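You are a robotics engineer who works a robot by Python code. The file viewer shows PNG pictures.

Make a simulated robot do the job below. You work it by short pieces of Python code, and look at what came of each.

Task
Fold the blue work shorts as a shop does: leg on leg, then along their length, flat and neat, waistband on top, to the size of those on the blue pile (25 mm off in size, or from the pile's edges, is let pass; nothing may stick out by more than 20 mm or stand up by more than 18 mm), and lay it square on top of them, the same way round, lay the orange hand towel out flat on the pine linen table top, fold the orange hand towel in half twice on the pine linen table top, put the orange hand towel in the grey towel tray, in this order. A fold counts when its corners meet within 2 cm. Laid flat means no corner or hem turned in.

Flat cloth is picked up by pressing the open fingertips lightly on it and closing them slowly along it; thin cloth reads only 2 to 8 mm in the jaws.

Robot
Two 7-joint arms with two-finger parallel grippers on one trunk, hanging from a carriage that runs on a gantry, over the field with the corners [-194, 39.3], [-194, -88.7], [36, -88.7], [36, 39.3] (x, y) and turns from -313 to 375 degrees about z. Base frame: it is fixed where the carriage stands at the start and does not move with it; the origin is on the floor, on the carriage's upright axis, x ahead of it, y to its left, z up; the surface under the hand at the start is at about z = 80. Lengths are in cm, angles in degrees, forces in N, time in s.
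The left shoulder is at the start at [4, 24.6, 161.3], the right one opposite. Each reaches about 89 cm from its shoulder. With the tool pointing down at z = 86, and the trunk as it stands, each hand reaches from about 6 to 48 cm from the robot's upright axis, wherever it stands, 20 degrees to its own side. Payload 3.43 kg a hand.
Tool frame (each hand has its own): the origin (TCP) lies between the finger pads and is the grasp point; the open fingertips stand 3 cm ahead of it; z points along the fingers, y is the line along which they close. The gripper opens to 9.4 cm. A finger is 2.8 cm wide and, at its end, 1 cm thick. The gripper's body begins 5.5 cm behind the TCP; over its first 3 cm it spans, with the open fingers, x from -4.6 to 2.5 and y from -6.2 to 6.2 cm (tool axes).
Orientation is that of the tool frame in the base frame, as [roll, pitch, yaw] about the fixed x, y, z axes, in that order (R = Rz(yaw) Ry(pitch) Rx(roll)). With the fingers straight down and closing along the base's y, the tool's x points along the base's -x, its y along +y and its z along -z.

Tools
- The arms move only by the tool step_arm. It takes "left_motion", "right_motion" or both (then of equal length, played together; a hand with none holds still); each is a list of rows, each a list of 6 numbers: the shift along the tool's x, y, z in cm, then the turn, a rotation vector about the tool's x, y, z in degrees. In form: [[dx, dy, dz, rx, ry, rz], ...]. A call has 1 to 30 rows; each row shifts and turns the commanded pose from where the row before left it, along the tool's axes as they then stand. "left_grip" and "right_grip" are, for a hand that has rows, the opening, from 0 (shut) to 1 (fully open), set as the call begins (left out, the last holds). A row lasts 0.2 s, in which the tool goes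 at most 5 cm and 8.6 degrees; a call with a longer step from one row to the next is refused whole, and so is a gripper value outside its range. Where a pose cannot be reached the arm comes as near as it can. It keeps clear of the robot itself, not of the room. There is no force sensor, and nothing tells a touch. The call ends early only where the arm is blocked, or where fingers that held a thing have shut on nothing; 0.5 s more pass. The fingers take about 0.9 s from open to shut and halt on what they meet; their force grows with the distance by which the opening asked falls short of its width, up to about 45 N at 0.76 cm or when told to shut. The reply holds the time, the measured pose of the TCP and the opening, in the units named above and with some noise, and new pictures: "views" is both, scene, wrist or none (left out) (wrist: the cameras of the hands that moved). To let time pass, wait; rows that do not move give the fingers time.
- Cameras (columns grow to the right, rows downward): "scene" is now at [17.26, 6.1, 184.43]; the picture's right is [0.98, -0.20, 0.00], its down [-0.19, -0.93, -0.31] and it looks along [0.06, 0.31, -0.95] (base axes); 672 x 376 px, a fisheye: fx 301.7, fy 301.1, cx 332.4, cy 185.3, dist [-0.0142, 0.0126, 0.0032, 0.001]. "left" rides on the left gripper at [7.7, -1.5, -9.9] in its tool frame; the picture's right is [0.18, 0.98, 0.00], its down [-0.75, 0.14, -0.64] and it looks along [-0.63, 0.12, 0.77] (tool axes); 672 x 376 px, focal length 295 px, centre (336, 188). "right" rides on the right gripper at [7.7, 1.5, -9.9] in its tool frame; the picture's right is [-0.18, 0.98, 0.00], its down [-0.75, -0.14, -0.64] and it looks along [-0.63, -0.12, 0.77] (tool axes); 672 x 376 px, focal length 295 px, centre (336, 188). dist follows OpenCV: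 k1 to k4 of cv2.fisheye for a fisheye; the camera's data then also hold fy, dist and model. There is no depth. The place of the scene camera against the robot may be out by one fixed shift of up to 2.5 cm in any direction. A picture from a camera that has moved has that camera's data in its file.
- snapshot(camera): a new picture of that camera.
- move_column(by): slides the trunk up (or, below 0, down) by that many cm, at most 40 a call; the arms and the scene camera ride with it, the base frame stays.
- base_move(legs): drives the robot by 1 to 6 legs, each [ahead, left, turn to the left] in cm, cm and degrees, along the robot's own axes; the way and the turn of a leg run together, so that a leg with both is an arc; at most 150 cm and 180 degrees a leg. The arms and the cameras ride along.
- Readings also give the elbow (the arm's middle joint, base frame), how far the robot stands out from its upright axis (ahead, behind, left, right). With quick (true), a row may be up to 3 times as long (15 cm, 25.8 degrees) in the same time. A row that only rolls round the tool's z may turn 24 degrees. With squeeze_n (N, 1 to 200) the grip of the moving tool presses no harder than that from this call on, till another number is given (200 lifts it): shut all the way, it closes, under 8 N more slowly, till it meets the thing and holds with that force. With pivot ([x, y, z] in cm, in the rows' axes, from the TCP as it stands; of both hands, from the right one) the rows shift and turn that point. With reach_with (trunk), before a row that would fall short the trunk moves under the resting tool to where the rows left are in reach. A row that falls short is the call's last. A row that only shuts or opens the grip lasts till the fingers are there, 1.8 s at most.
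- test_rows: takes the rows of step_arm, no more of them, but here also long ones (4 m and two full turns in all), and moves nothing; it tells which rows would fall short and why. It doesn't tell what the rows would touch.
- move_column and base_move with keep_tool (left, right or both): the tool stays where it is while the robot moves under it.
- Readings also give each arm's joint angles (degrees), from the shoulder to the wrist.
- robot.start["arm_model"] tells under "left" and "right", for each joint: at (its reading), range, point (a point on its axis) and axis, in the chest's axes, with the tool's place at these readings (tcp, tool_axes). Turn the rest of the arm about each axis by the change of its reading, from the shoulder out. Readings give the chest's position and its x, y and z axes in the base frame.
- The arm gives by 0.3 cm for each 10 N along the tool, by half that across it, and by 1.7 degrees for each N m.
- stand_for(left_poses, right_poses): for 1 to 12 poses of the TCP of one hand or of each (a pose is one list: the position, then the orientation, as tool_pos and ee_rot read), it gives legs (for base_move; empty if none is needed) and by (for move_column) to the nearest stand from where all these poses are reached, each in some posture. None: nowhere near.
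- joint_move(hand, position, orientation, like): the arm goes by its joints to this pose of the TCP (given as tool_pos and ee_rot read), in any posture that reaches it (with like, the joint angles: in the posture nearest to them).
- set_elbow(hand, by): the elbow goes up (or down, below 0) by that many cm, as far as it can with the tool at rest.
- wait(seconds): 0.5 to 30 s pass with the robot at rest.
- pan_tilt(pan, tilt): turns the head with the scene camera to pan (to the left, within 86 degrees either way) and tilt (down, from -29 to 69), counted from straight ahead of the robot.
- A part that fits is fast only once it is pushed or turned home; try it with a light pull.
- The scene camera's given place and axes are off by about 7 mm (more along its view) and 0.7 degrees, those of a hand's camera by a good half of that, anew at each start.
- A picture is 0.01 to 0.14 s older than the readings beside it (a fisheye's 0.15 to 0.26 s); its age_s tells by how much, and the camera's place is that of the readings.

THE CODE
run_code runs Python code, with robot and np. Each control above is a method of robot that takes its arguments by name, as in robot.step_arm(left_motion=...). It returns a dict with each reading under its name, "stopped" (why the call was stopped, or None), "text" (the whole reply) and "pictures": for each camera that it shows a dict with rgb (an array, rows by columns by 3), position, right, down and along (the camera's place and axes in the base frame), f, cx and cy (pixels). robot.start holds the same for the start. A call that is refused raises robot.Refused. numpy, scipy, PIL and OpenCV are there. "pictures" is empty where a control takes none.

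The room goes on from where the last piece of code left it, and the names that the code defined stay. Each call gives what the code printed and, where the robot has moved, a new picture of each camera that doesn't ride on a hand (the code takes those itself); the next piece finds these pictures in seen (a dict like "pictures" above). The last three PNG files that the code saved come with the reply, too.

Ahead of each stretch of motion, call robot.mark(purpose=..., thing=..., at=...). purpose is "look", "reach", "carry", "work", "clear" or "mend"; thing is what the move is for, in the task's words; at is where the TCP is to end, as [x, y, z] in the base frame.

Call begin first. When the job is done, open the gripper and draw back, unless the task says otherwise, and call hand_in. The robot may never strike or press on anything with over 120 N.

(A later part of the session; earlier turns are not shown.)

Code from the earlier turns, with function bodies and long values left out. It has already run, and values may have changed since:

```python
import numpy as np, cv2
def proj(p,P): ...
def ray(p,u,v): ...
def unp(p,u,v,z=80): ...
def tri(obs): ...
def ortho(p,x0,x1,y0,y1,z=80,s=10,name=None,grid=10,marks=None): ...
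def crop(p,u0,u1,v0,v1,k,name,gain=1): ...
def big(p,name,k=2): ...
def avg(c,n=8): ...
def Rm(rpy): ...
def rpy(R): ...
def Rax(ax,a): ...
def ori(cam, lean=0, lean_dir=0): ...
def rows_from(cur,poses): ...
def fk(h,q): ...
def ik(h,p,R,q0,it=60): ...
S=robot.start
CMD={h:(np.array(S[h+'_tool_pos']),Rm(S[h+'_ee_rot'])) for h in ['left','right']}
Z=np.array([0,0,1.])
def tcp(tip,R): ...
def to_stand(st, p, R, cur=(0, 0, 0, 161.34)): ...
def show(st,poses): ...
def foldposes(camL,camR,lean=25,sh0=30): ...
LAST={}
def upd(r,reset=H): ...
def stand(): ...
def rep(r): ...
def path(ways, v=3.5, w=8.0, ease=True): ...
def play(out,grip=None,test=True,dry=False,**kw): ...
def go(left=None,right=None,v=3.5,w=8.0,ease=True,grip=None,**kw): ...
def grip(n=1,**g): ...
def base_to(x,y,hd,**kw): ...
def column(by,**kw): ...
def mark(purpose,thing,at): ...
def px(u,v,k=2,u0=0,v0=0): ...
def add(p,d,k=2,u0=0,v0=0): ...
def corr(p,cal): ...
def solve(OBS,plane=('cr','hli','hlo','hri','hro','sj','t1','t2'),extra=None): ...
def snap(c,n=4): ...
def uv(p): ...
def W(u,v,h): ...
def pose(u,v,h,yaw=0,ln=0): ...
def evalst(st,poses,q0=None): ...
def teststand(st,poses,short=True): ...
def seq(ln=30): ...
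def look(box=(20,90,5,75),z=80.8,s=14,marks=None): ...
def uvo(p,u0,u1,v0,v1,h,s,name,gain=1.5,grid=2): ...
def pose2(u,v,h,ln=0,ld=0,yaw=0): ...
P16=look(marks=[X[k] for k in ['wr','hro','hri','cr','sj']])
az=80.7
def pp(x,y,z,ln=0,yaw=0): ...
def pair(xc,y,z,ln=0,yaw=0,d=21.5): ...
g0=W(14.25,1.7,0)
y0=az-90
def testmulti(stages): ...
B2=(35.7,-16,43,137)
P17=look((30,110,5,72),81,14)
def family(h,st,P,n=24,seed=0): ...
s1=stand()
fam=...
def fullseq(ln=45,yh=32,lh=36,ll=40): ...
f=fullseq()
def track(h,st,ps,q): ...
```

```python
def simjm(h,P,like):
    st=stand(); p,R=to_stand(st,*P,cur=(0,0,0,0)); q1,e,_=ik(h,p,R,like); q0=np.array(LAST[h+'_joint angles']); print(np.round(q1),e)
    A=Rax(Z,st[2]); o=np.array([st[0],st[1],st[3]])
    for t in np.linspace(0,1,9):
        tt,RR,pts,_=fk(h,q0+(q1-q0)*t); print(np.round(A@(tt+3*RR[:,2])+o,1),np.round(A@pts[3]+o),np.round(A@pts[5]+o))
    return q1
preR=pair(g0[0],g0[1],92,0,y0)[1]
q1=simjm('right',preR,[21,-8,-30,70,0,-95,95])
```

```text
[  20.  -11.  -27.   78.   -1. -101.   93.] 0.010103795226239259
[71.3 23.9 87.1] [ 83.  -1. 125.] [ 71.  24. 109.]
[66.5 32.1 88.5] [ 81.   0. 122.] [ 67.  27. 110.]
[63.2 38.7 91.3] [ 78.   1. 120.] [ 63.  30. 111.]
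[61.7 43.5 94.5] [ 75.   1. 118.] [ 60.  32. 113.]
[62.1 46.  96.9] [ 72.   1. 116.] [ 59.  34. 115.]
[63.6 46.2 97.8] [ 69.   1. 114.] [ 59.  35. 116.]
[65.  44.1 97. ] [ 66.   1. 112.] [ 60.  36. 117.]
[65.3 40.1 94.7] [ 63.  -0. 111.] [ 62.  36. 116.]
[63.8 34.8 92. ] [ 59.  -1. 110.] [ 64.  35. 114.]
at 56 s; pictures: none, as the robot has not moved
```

```python
mark('reach','blue work shorts',f[1][1][0])
r=robot.joint_move(hand='right',position=[float(x) for x in preR[0]],orientation=[float(x) for x in rpy(preR[1])],like=[float(x) for x in q1]); upd(r); rep(r)
print(LAST['right_joint angles'],stand())
for ll,zz in [(40,104),(30,104),(25,103),(45,103)]:
    f=fullseq(ll=ll); f[3]=pair(g0[0]+3,g0[1]+3,zz,ll,y0)
    print(ll,testmulti([(stand(),f[:7]),(B2,f[6:])]))
P18=look((30,110,5,72),81,14)
```

```text
t=58.5 stop=None | l [43.13 48.47 90.  ] err [0. 0. 0.] w=1.99 | r [63.77 34.85 95.01] err [0. 0. 0.] w=3.99
[20.1, -11.0, -26.8, 78.3, -0.9, -101.2, 93.1] (35.27, -5.54, np.float64(53.91618256929301), 140.14)
40 left : row 4, 5, 6, 7, 8, 9, 10, 11 (row 4: would meet the robot's body; short by 1.0 cm and 2.0 degrees / right : row 5 (row 5: would meet the robot's body; short by 9.5 cm and 4.0 degrees
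30 left : row 4, 5, 6, 7, 8, 9, 10, 11 (row 4: would meet the robot's body; short by 2.4 cm and 2.0 degrees / right : row 5 (row 5: would meet the robot's body; short by 9.3 cm and 3.0 degrees
25 left : row 5, 6, 7, 8, 9, 10, 11 (row 5: would meet the robot's body; short by 14.1 cm and 5.0 degrees
45 left : row 5, 6, 7, 8, 9 (row 5: would meet the robot's body; short by 12.1 cm and 4.0 degrees / right : row 5 (row 5: would meet the robot's body; short by 5.7 cm and 2.0 degrees
at 59 s; pictures: scene, a.png, b.png, c.png
```

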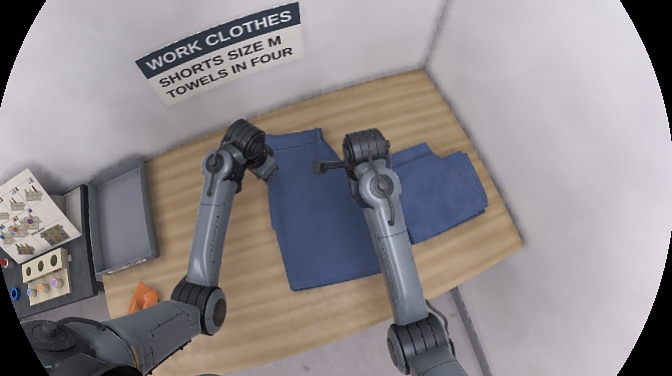

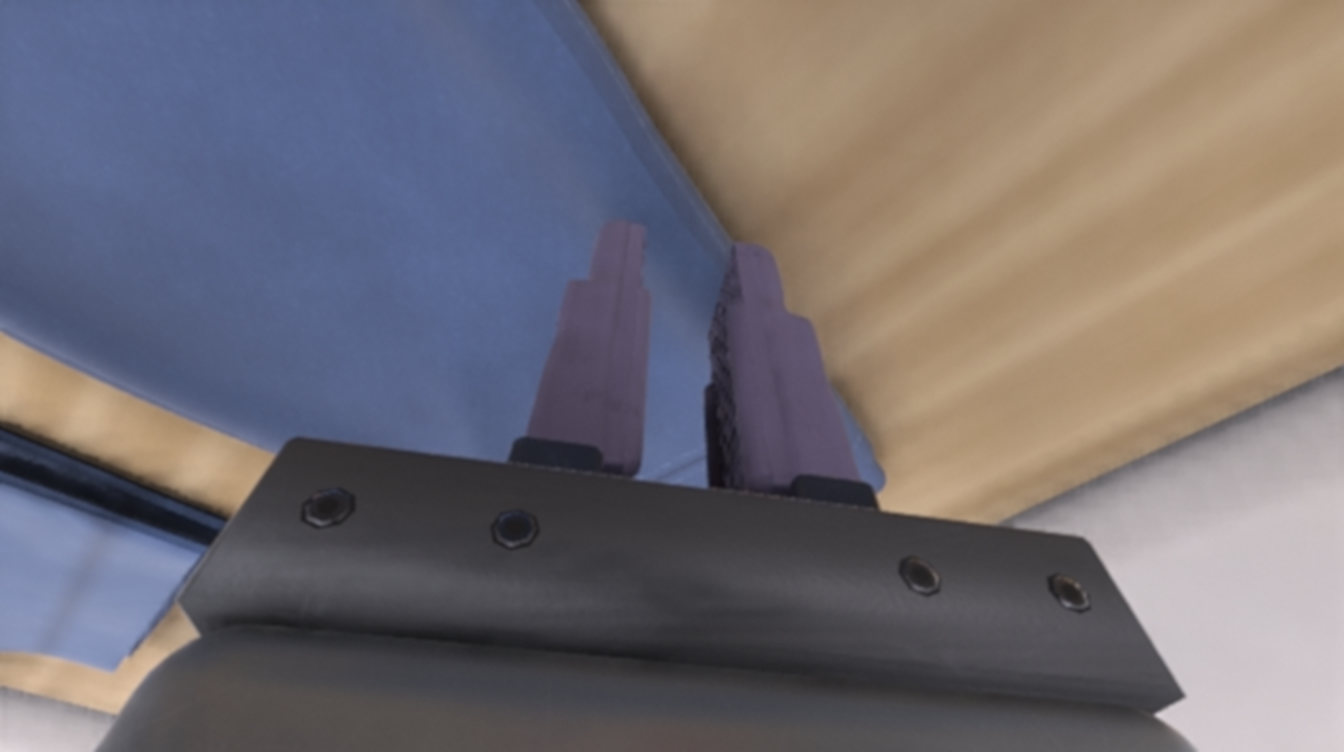

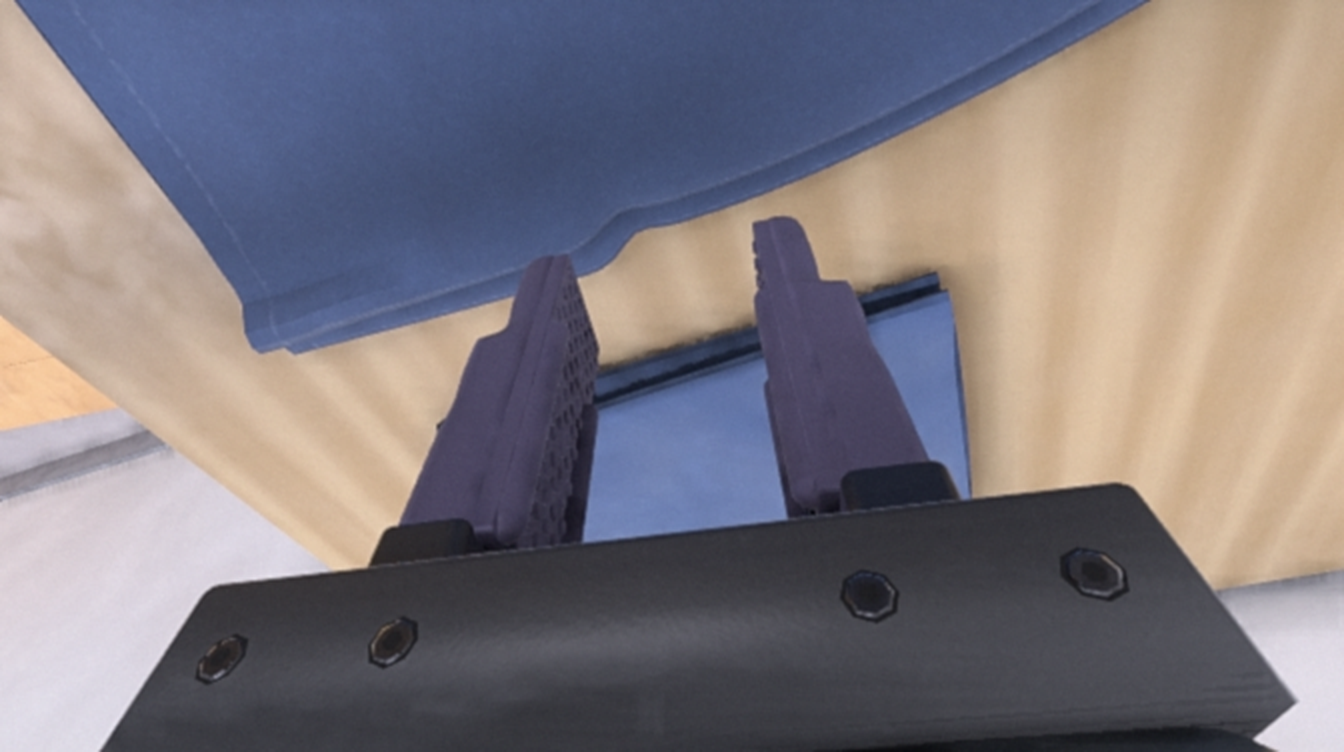

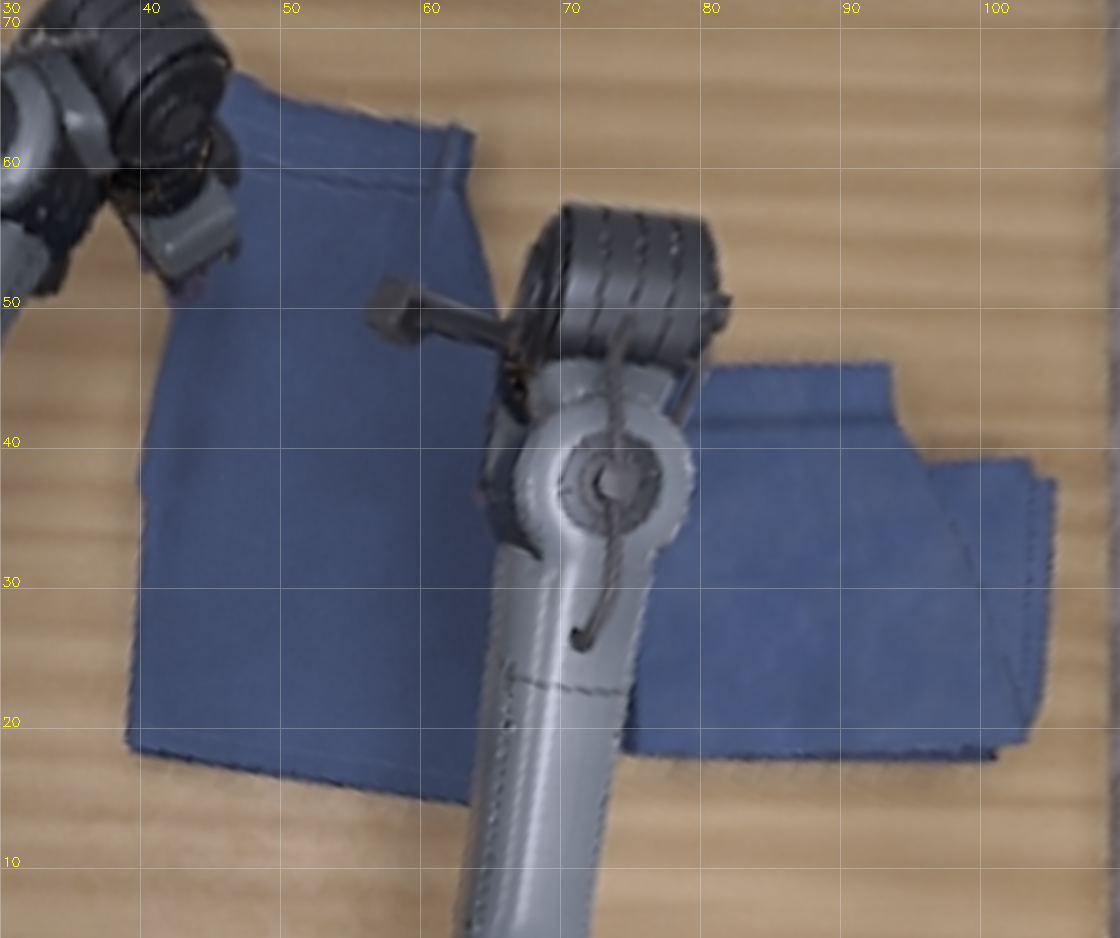

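```python
s1=stand()
def fullseq(ln=45,yh=33,lh=33,ll=20):
    return [pair(g0[0],g0[1],90,0,y0),pair(g0[0],g0[1],80.5,0,y0),pair(g0[0],g0[1],91.5,0,y0),pair(g0[0]+2,g0[1]+1.5,104,ll,y0),pair(g0[0]+15,43,109.5,ll+5,y0/2),pair(86.65,46.5,109,28),pair(86.65,yh,yh+62.5,lh),pair(86.65,28,91,38),pair(86.65,20,85,ln),pair(86.65,16,88,ln-15)]
for up in [8,11,14]:
  for ll in [15,25]:
    f=fullseq(ll=ll); f[2]=pair(g0[0],g0[1],80.5+up,0,y0); su=s1[:3]+(s1[3]+up,)
    print(up,ll,testmulti([(s1,f[:2]),(su,f[2:7]),(s1[:3]+(137,),f[6:7]),(B2,f[6:])]))
```

```text
8 15 left : row 7 (row 7: would meet the robot's body; short by 6.1 cm and 1.0 degrees / right : row 9 (row 9: is stretched; short by 0.9 cm and 0.0 degrees
8 25 left : row 5, 7 (row 5: would meet the robot's body; short by 2.3 cm and 1.0 degrees / right : row 9 (row 9: is stretched; short by 1.1 cm and 1.0 degrees
11 15 left : row 7 (row 7: would meet the robot's body; short by 6.1 cm and 1.0 degrees / right : row 9 (row 9: is stretched; short by 0.9 cm and 0.0 degrees
11 25 left : row 7 (row 7: would meet the robot's body; short by 3.7 cm and 1.0 degrees / right : row 9 (row 9: is stretched; short by 0.9 cm and 0.0 degrees
14 15 left : row 7, 8 (row 7: would meet the robot's body; short by 7.3 cm and 2.0 degrees / right : row 6, 9 (row 6: is stretched; short by 1.2 cm and 1.0 degrees
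14 25 left : row 7, 8 (row 7: would meet the robot's body; short by 7.3 cm and 2.0 degrees / right : row 6, 9 (row 6: is stretched; short by 1.1 cm and 0.0 degrees
at 59 s; pictures: scene
```

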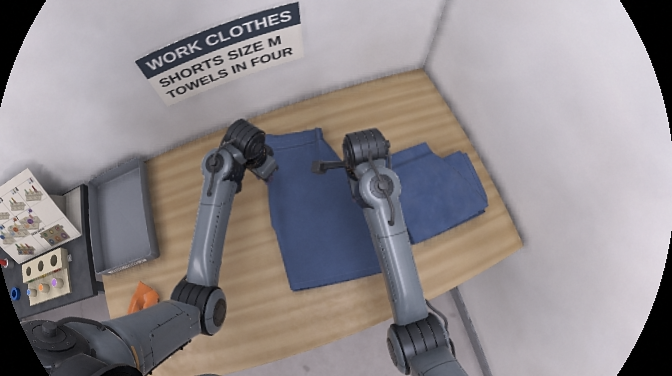

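```python
up=11
for ll in [15,22]:
  for yh in [31.5]:
    f=fullseq(ll=ll,yh=yh); f[2]=pair(g0[0],g0[1],80.5+up,0,y0); su=s1[:3]+(s1[3]+up,)
    print(up,ll,testmulti([(s1,f[:2]),(su,f[2:6]),(s1[:3]+(137,),f[5:7]),(B2,f[6:])]))
uvo(P18['right'],14,38,-22,20,1.0,22,'a.png',1.3)
uvo(P17['left'],-4,30,0,30,1.3,26,'b.png',1.4)
uvo(P16['left'],10,32,4,34,1.3,26,'c.png',1.4)
```

```text
11 15 every row is in reach
11 22 every row is in reach
at 59 s; pictures: scene, a.png, b.png, c.png
```

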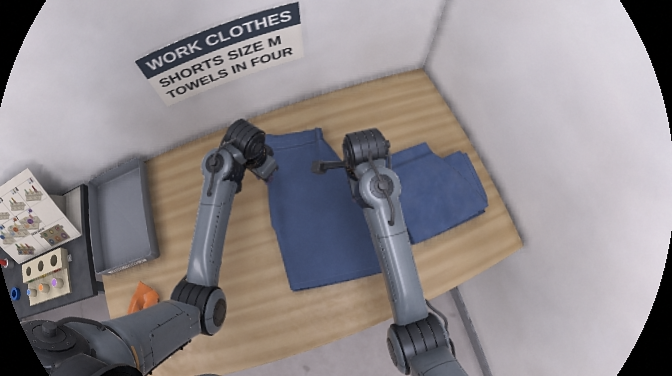

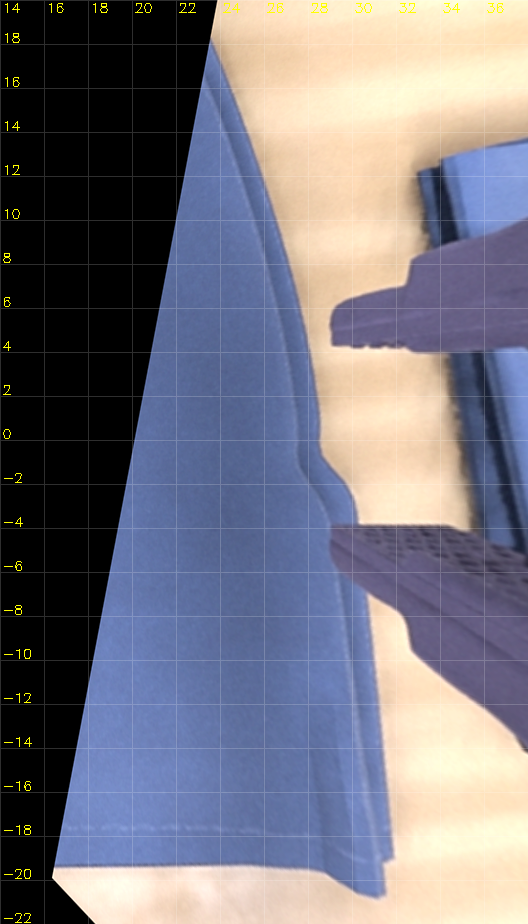

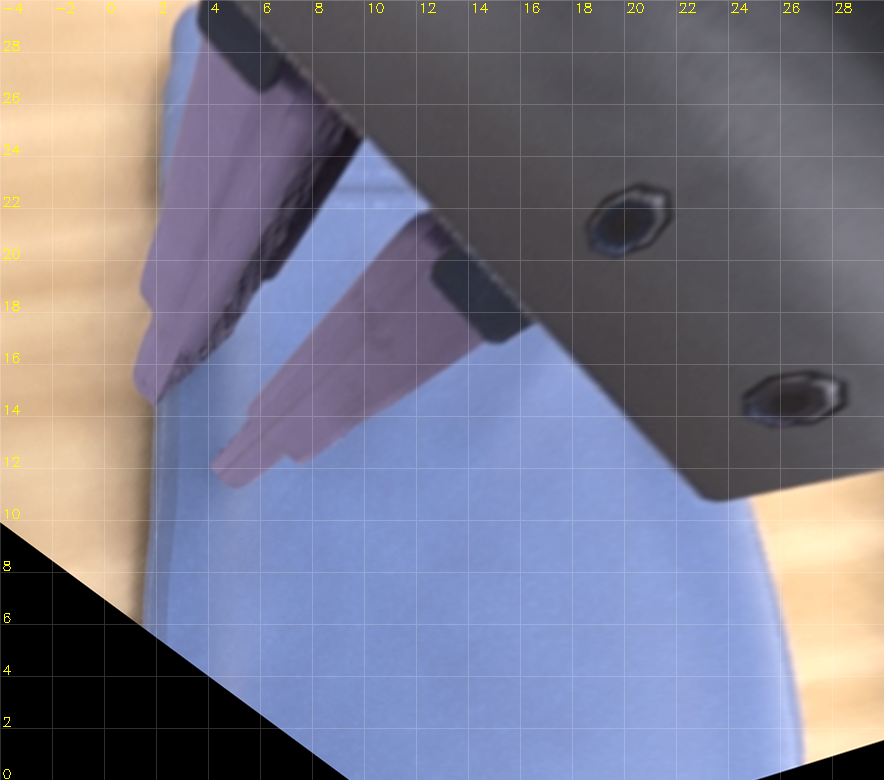

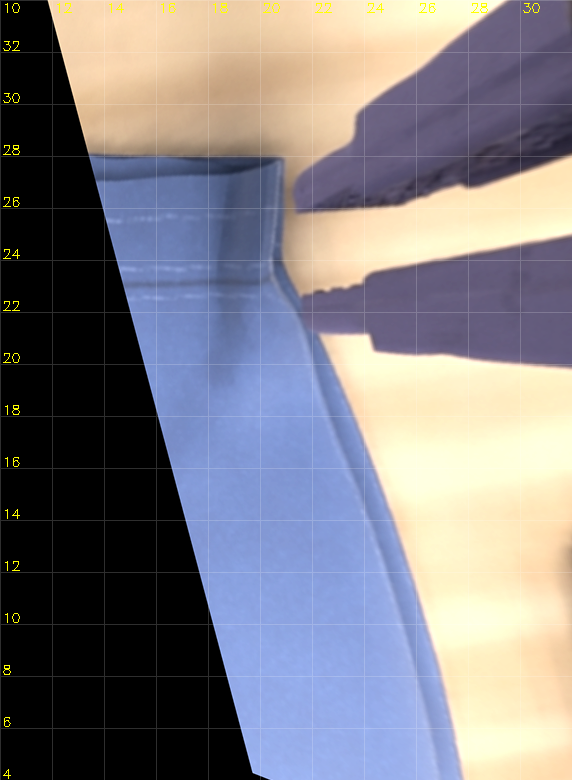

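```python
g0=W(14.3,0.9,0); y0=az-90
A0=pair(g0[0],g0[1],85.5,0,y0); A1=pair(g0[0],g0[1],80.45,0,y0)
mark('reach','blue work shorts',A1[0][0])
go(left=[A0[0],A1[0]],right=[A0[1],A1[1]],v=[3,1.3],grip={'left':6.4,'right':6.4})
print(LAST['left_ee_rot'],LAST['right_ee_rot'],stand())
P19=look((30,110,5,72),81,14)
```

```text
t=61.2 stop=None | l [42.49 37.55 83.6 ] err [0.01 0.04 0.15] w=6.34 | r [63.78 34.08 83.54] err [0.08 0.04 0.09] w=6.40
[179.6, 0.0, 170.8] [179.8, 0.0, 171.0] (35.26, -5.55, np.float64(53.92081298571843), 140.15)
at 61 s; pictures: scene, a.png, b.png, c.png
```

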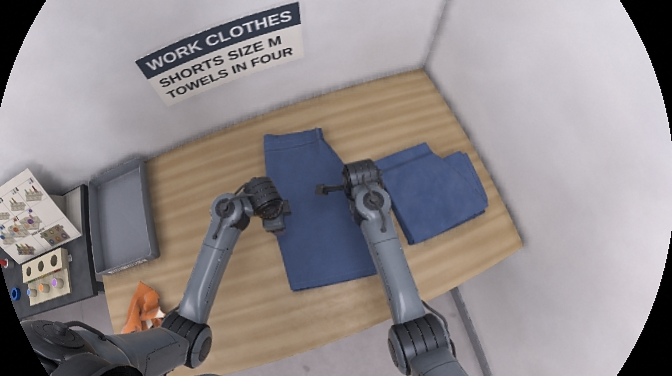

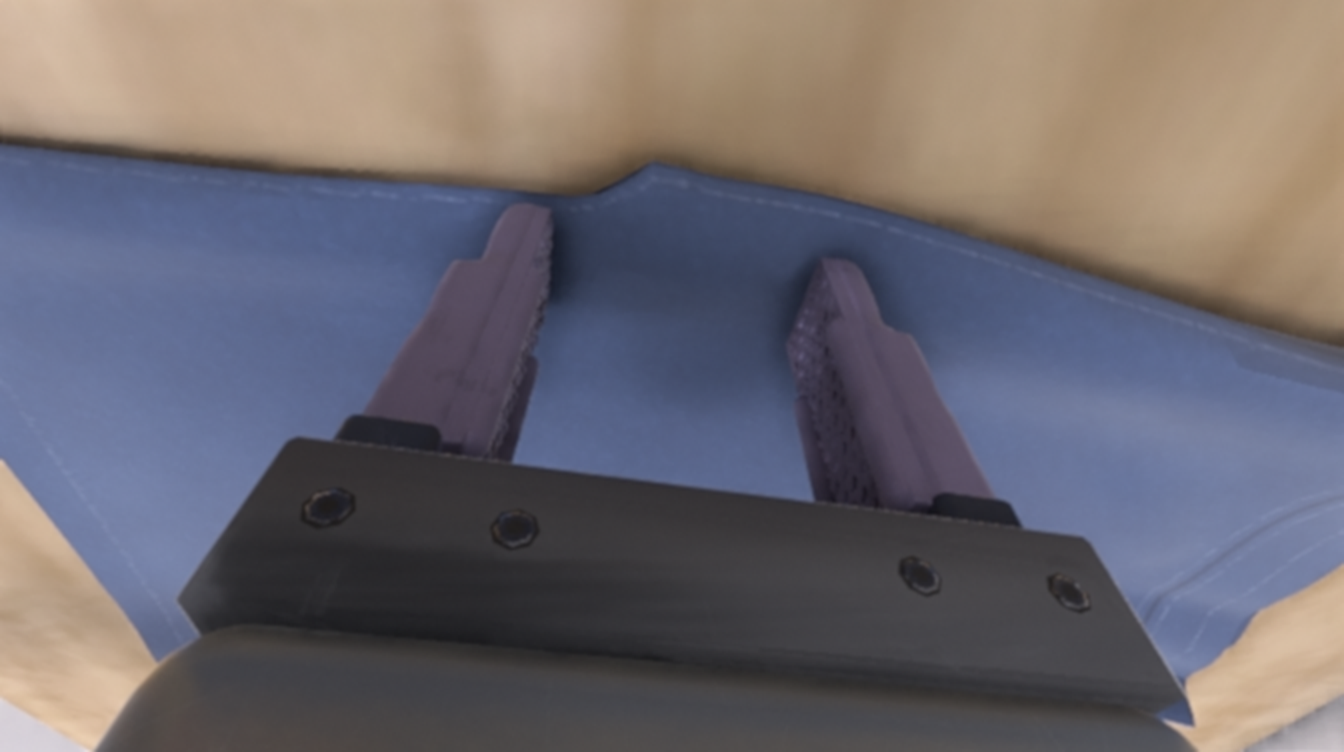

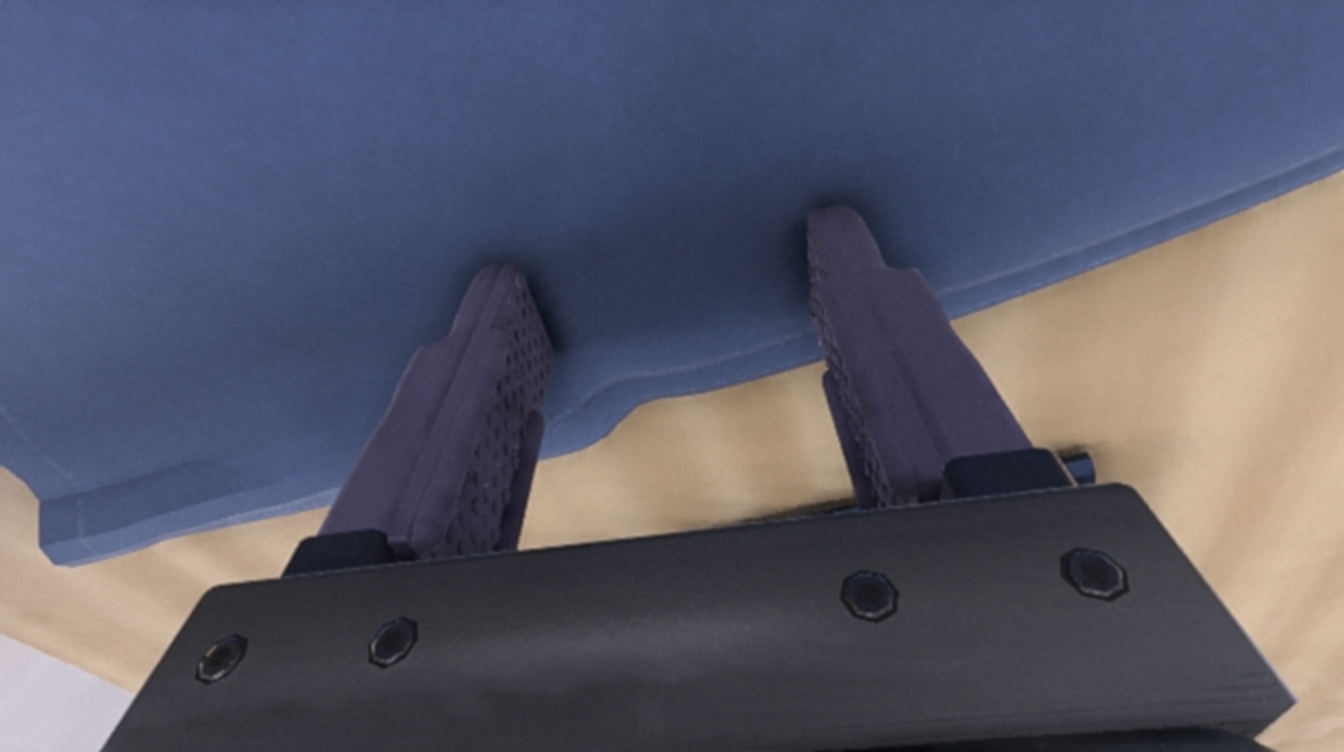

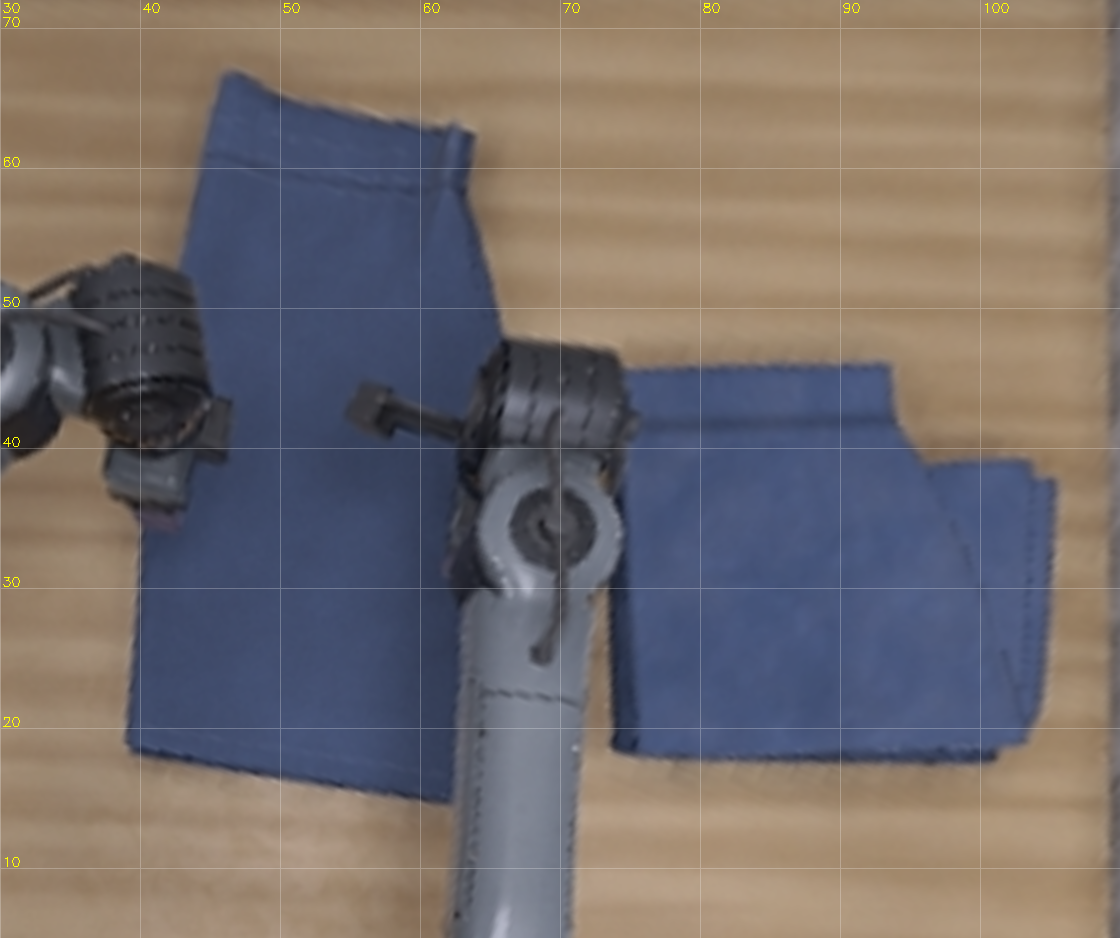

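```python
A1=pair(g0[0],g0[1],80.35,0,y0)
mark('work','blue work shorts',A1[0][0])
play({'left':[A1[0]]*2,'right':[A1[1]]*2},grip={'left':3.9,'right':3.9},test=False)
P20=look((30,110,5,72),81,14)
```

```text
t=62.9 stop=None | l [42.6  37.75 83.58] err [0.12 0.24 0.23] w=3.82 | r [63.75 34.15 83.49] err [0.05 0.11 0.14] w=3.78
at 63 s; pictures: scene, a.png, b.png, c.png
```

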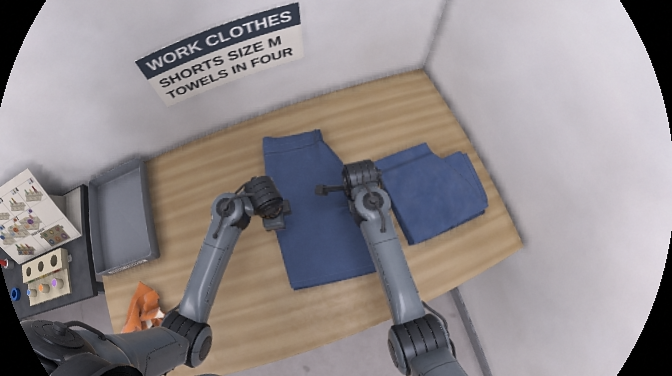

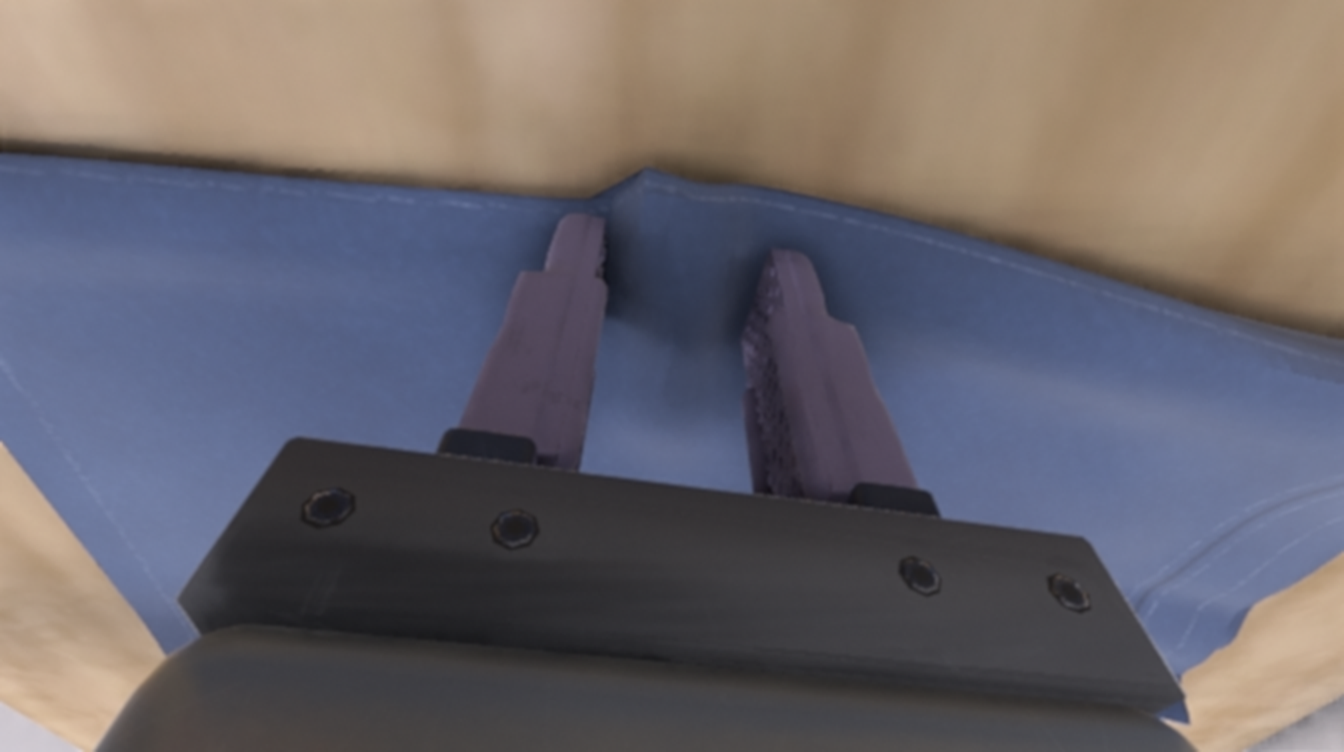

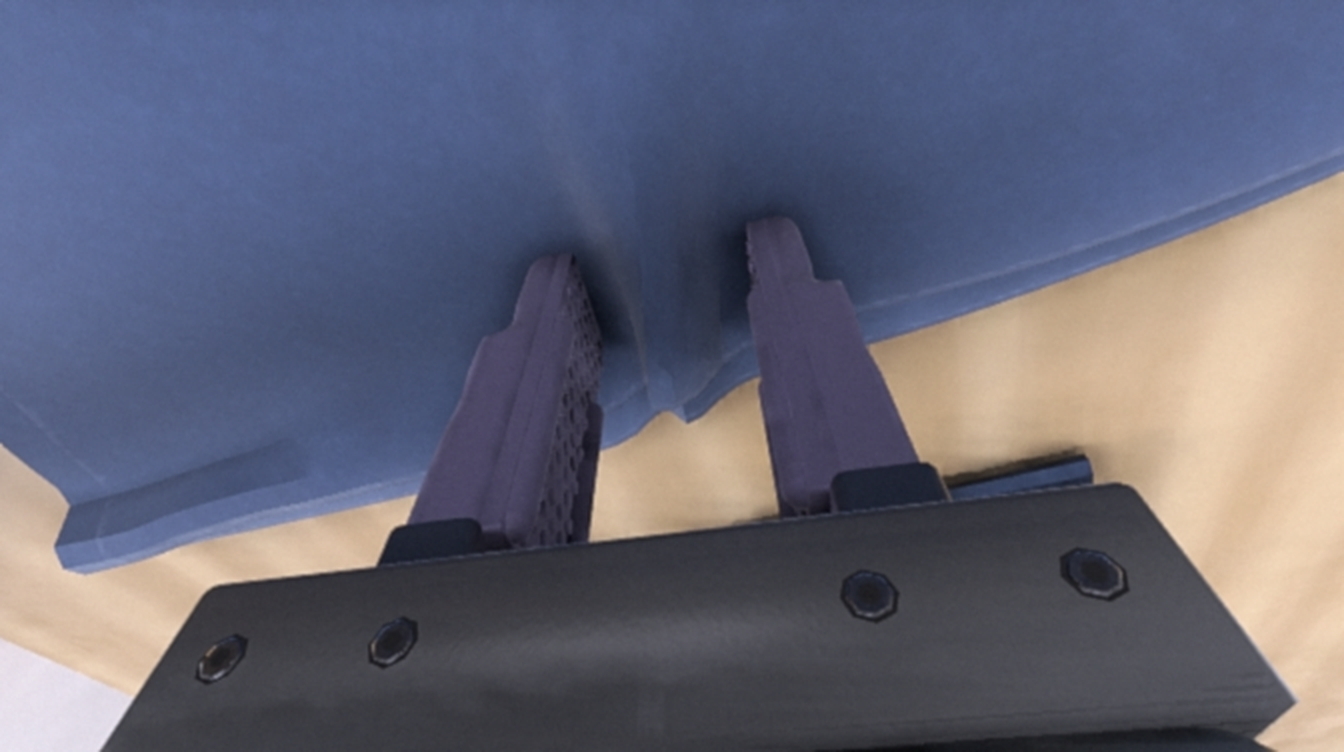

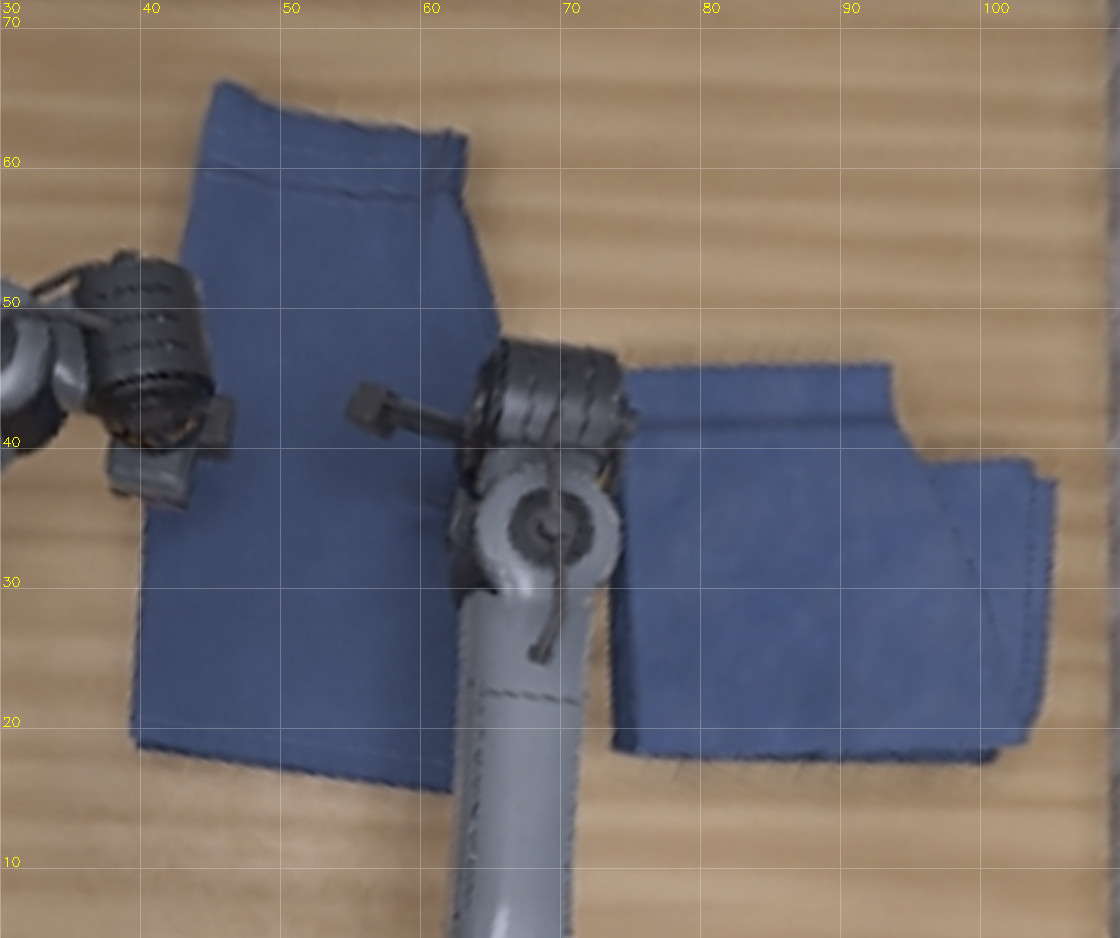

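```python
A1=pair(g0[0],g0[1],80.27,0,y0)
play({'left':[A1[0]]*3,'right':[A1[1]]*3},grip={'left':0,'right':0},test=False)
P21=look((30,110,5,72),81,14)
```

```text
t=64.9 stop=None | l [42.59 37.66 83.62] err [0.11 0.15 0.35] w=0.84 | r [63.76 34.22 83.51] err [0.06 0.18 0.24] w=0.78
at 65 s; pictures: scene, a.png, b.png, c.png
```

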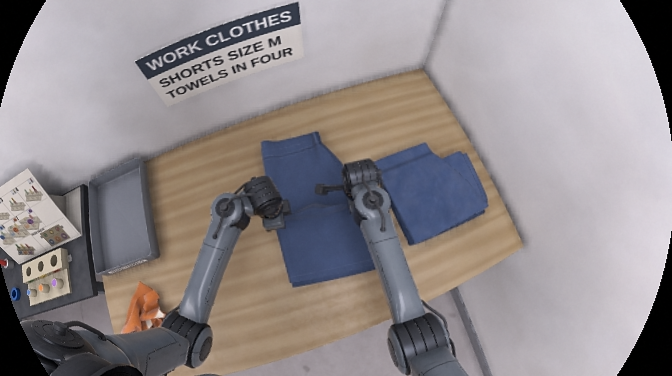

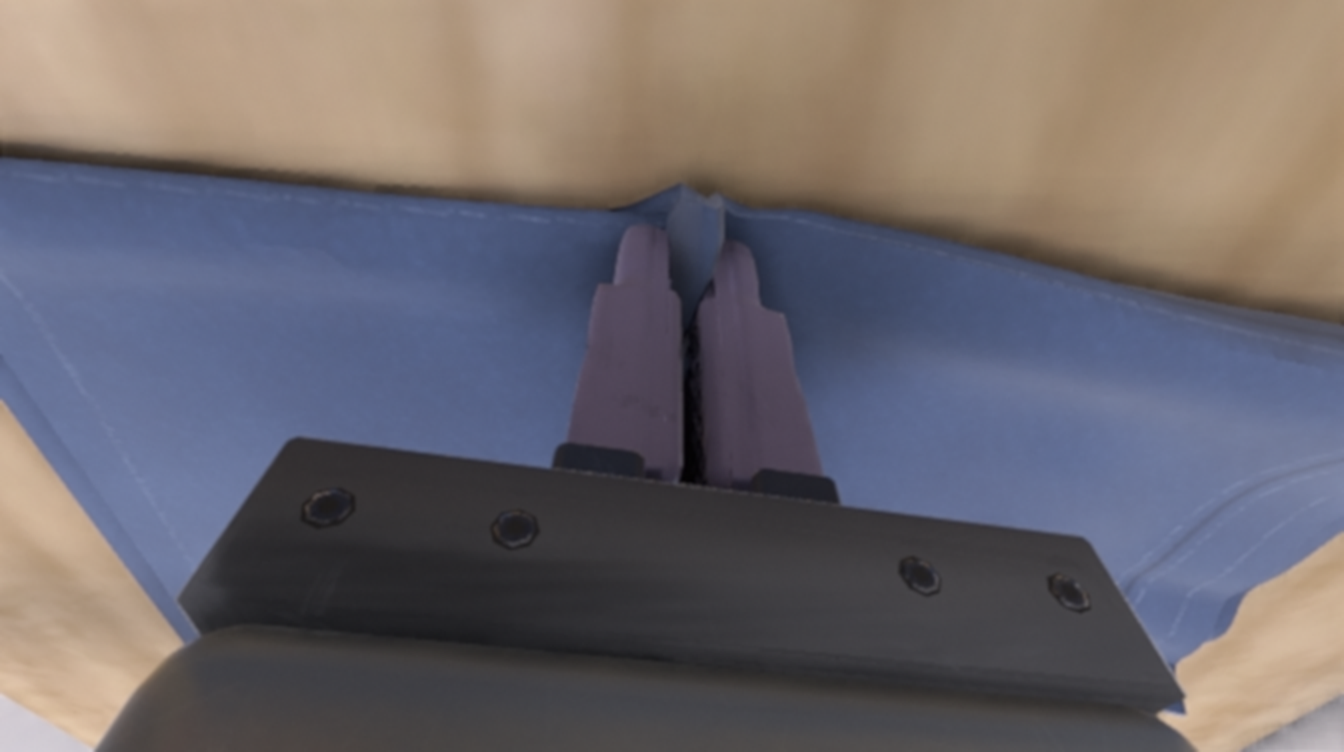

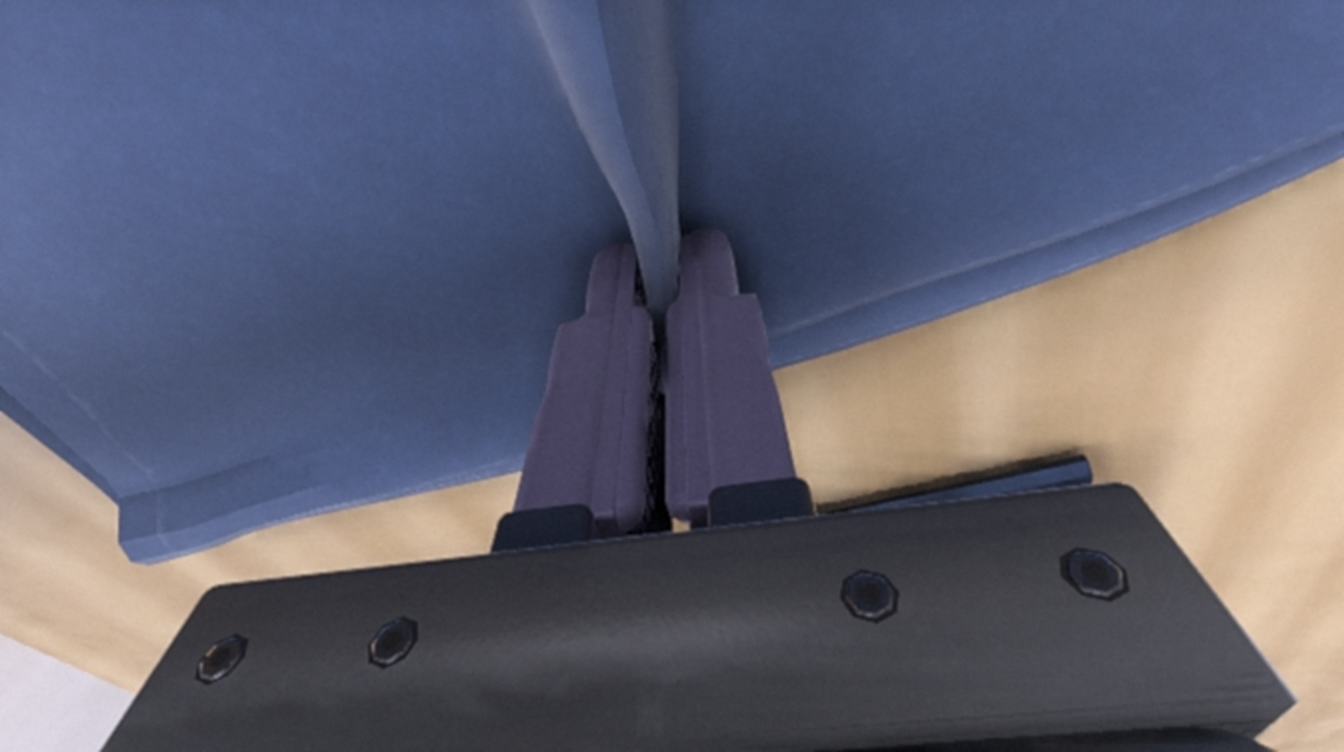

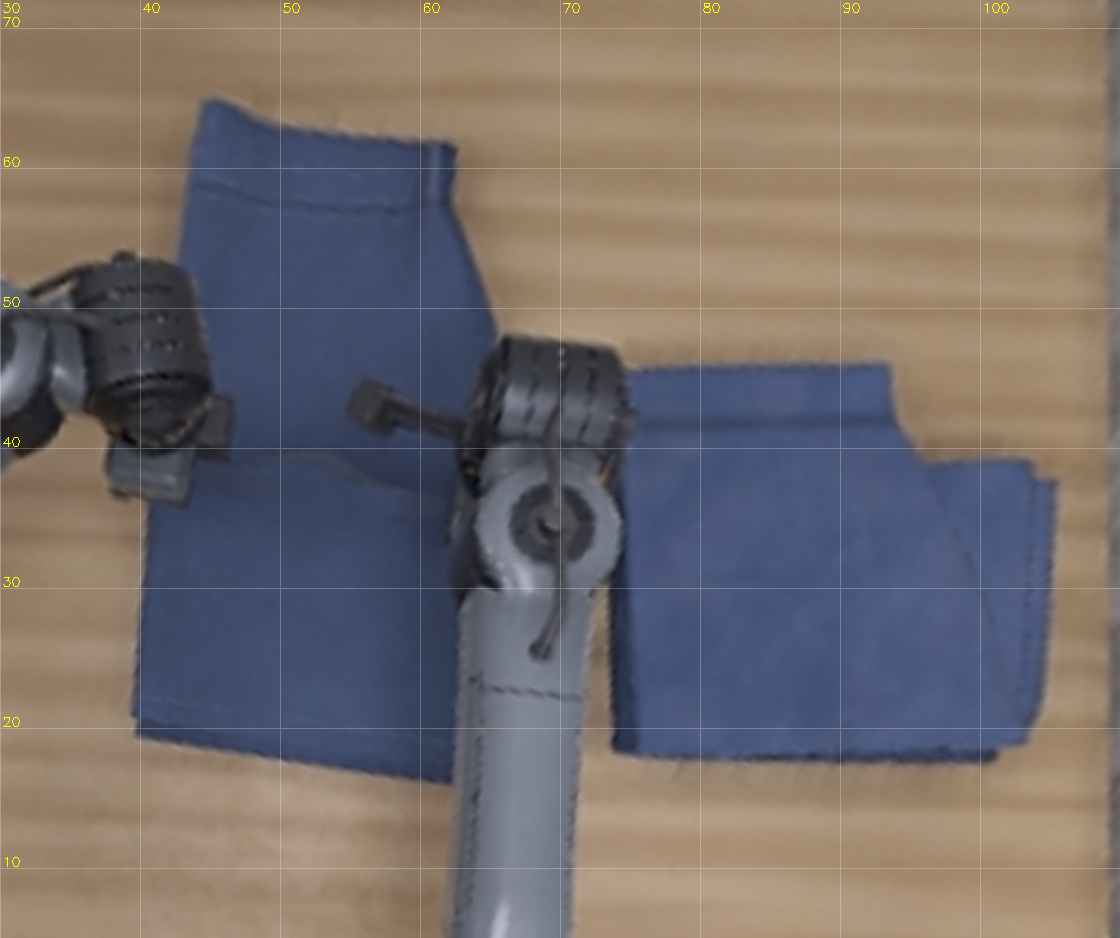

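```python
A2=pair(g0[0],g0[1],84.5,0,y0)
go(left=[A2[0]],right=[A2[1]],v=1.3)
P22=look((30,110,5,72),81,14)
```

```text
t=66.4 stop=None | l [42.44 37.47 87.48] err [-0.04 -0.04 -0.02] w=0.84 | r [63.7  34.02 87.48] err [ 0.   -0.02 -0.02] w=0.76
at 66 s; pictures: scene, a.png, b.png, c.png
```

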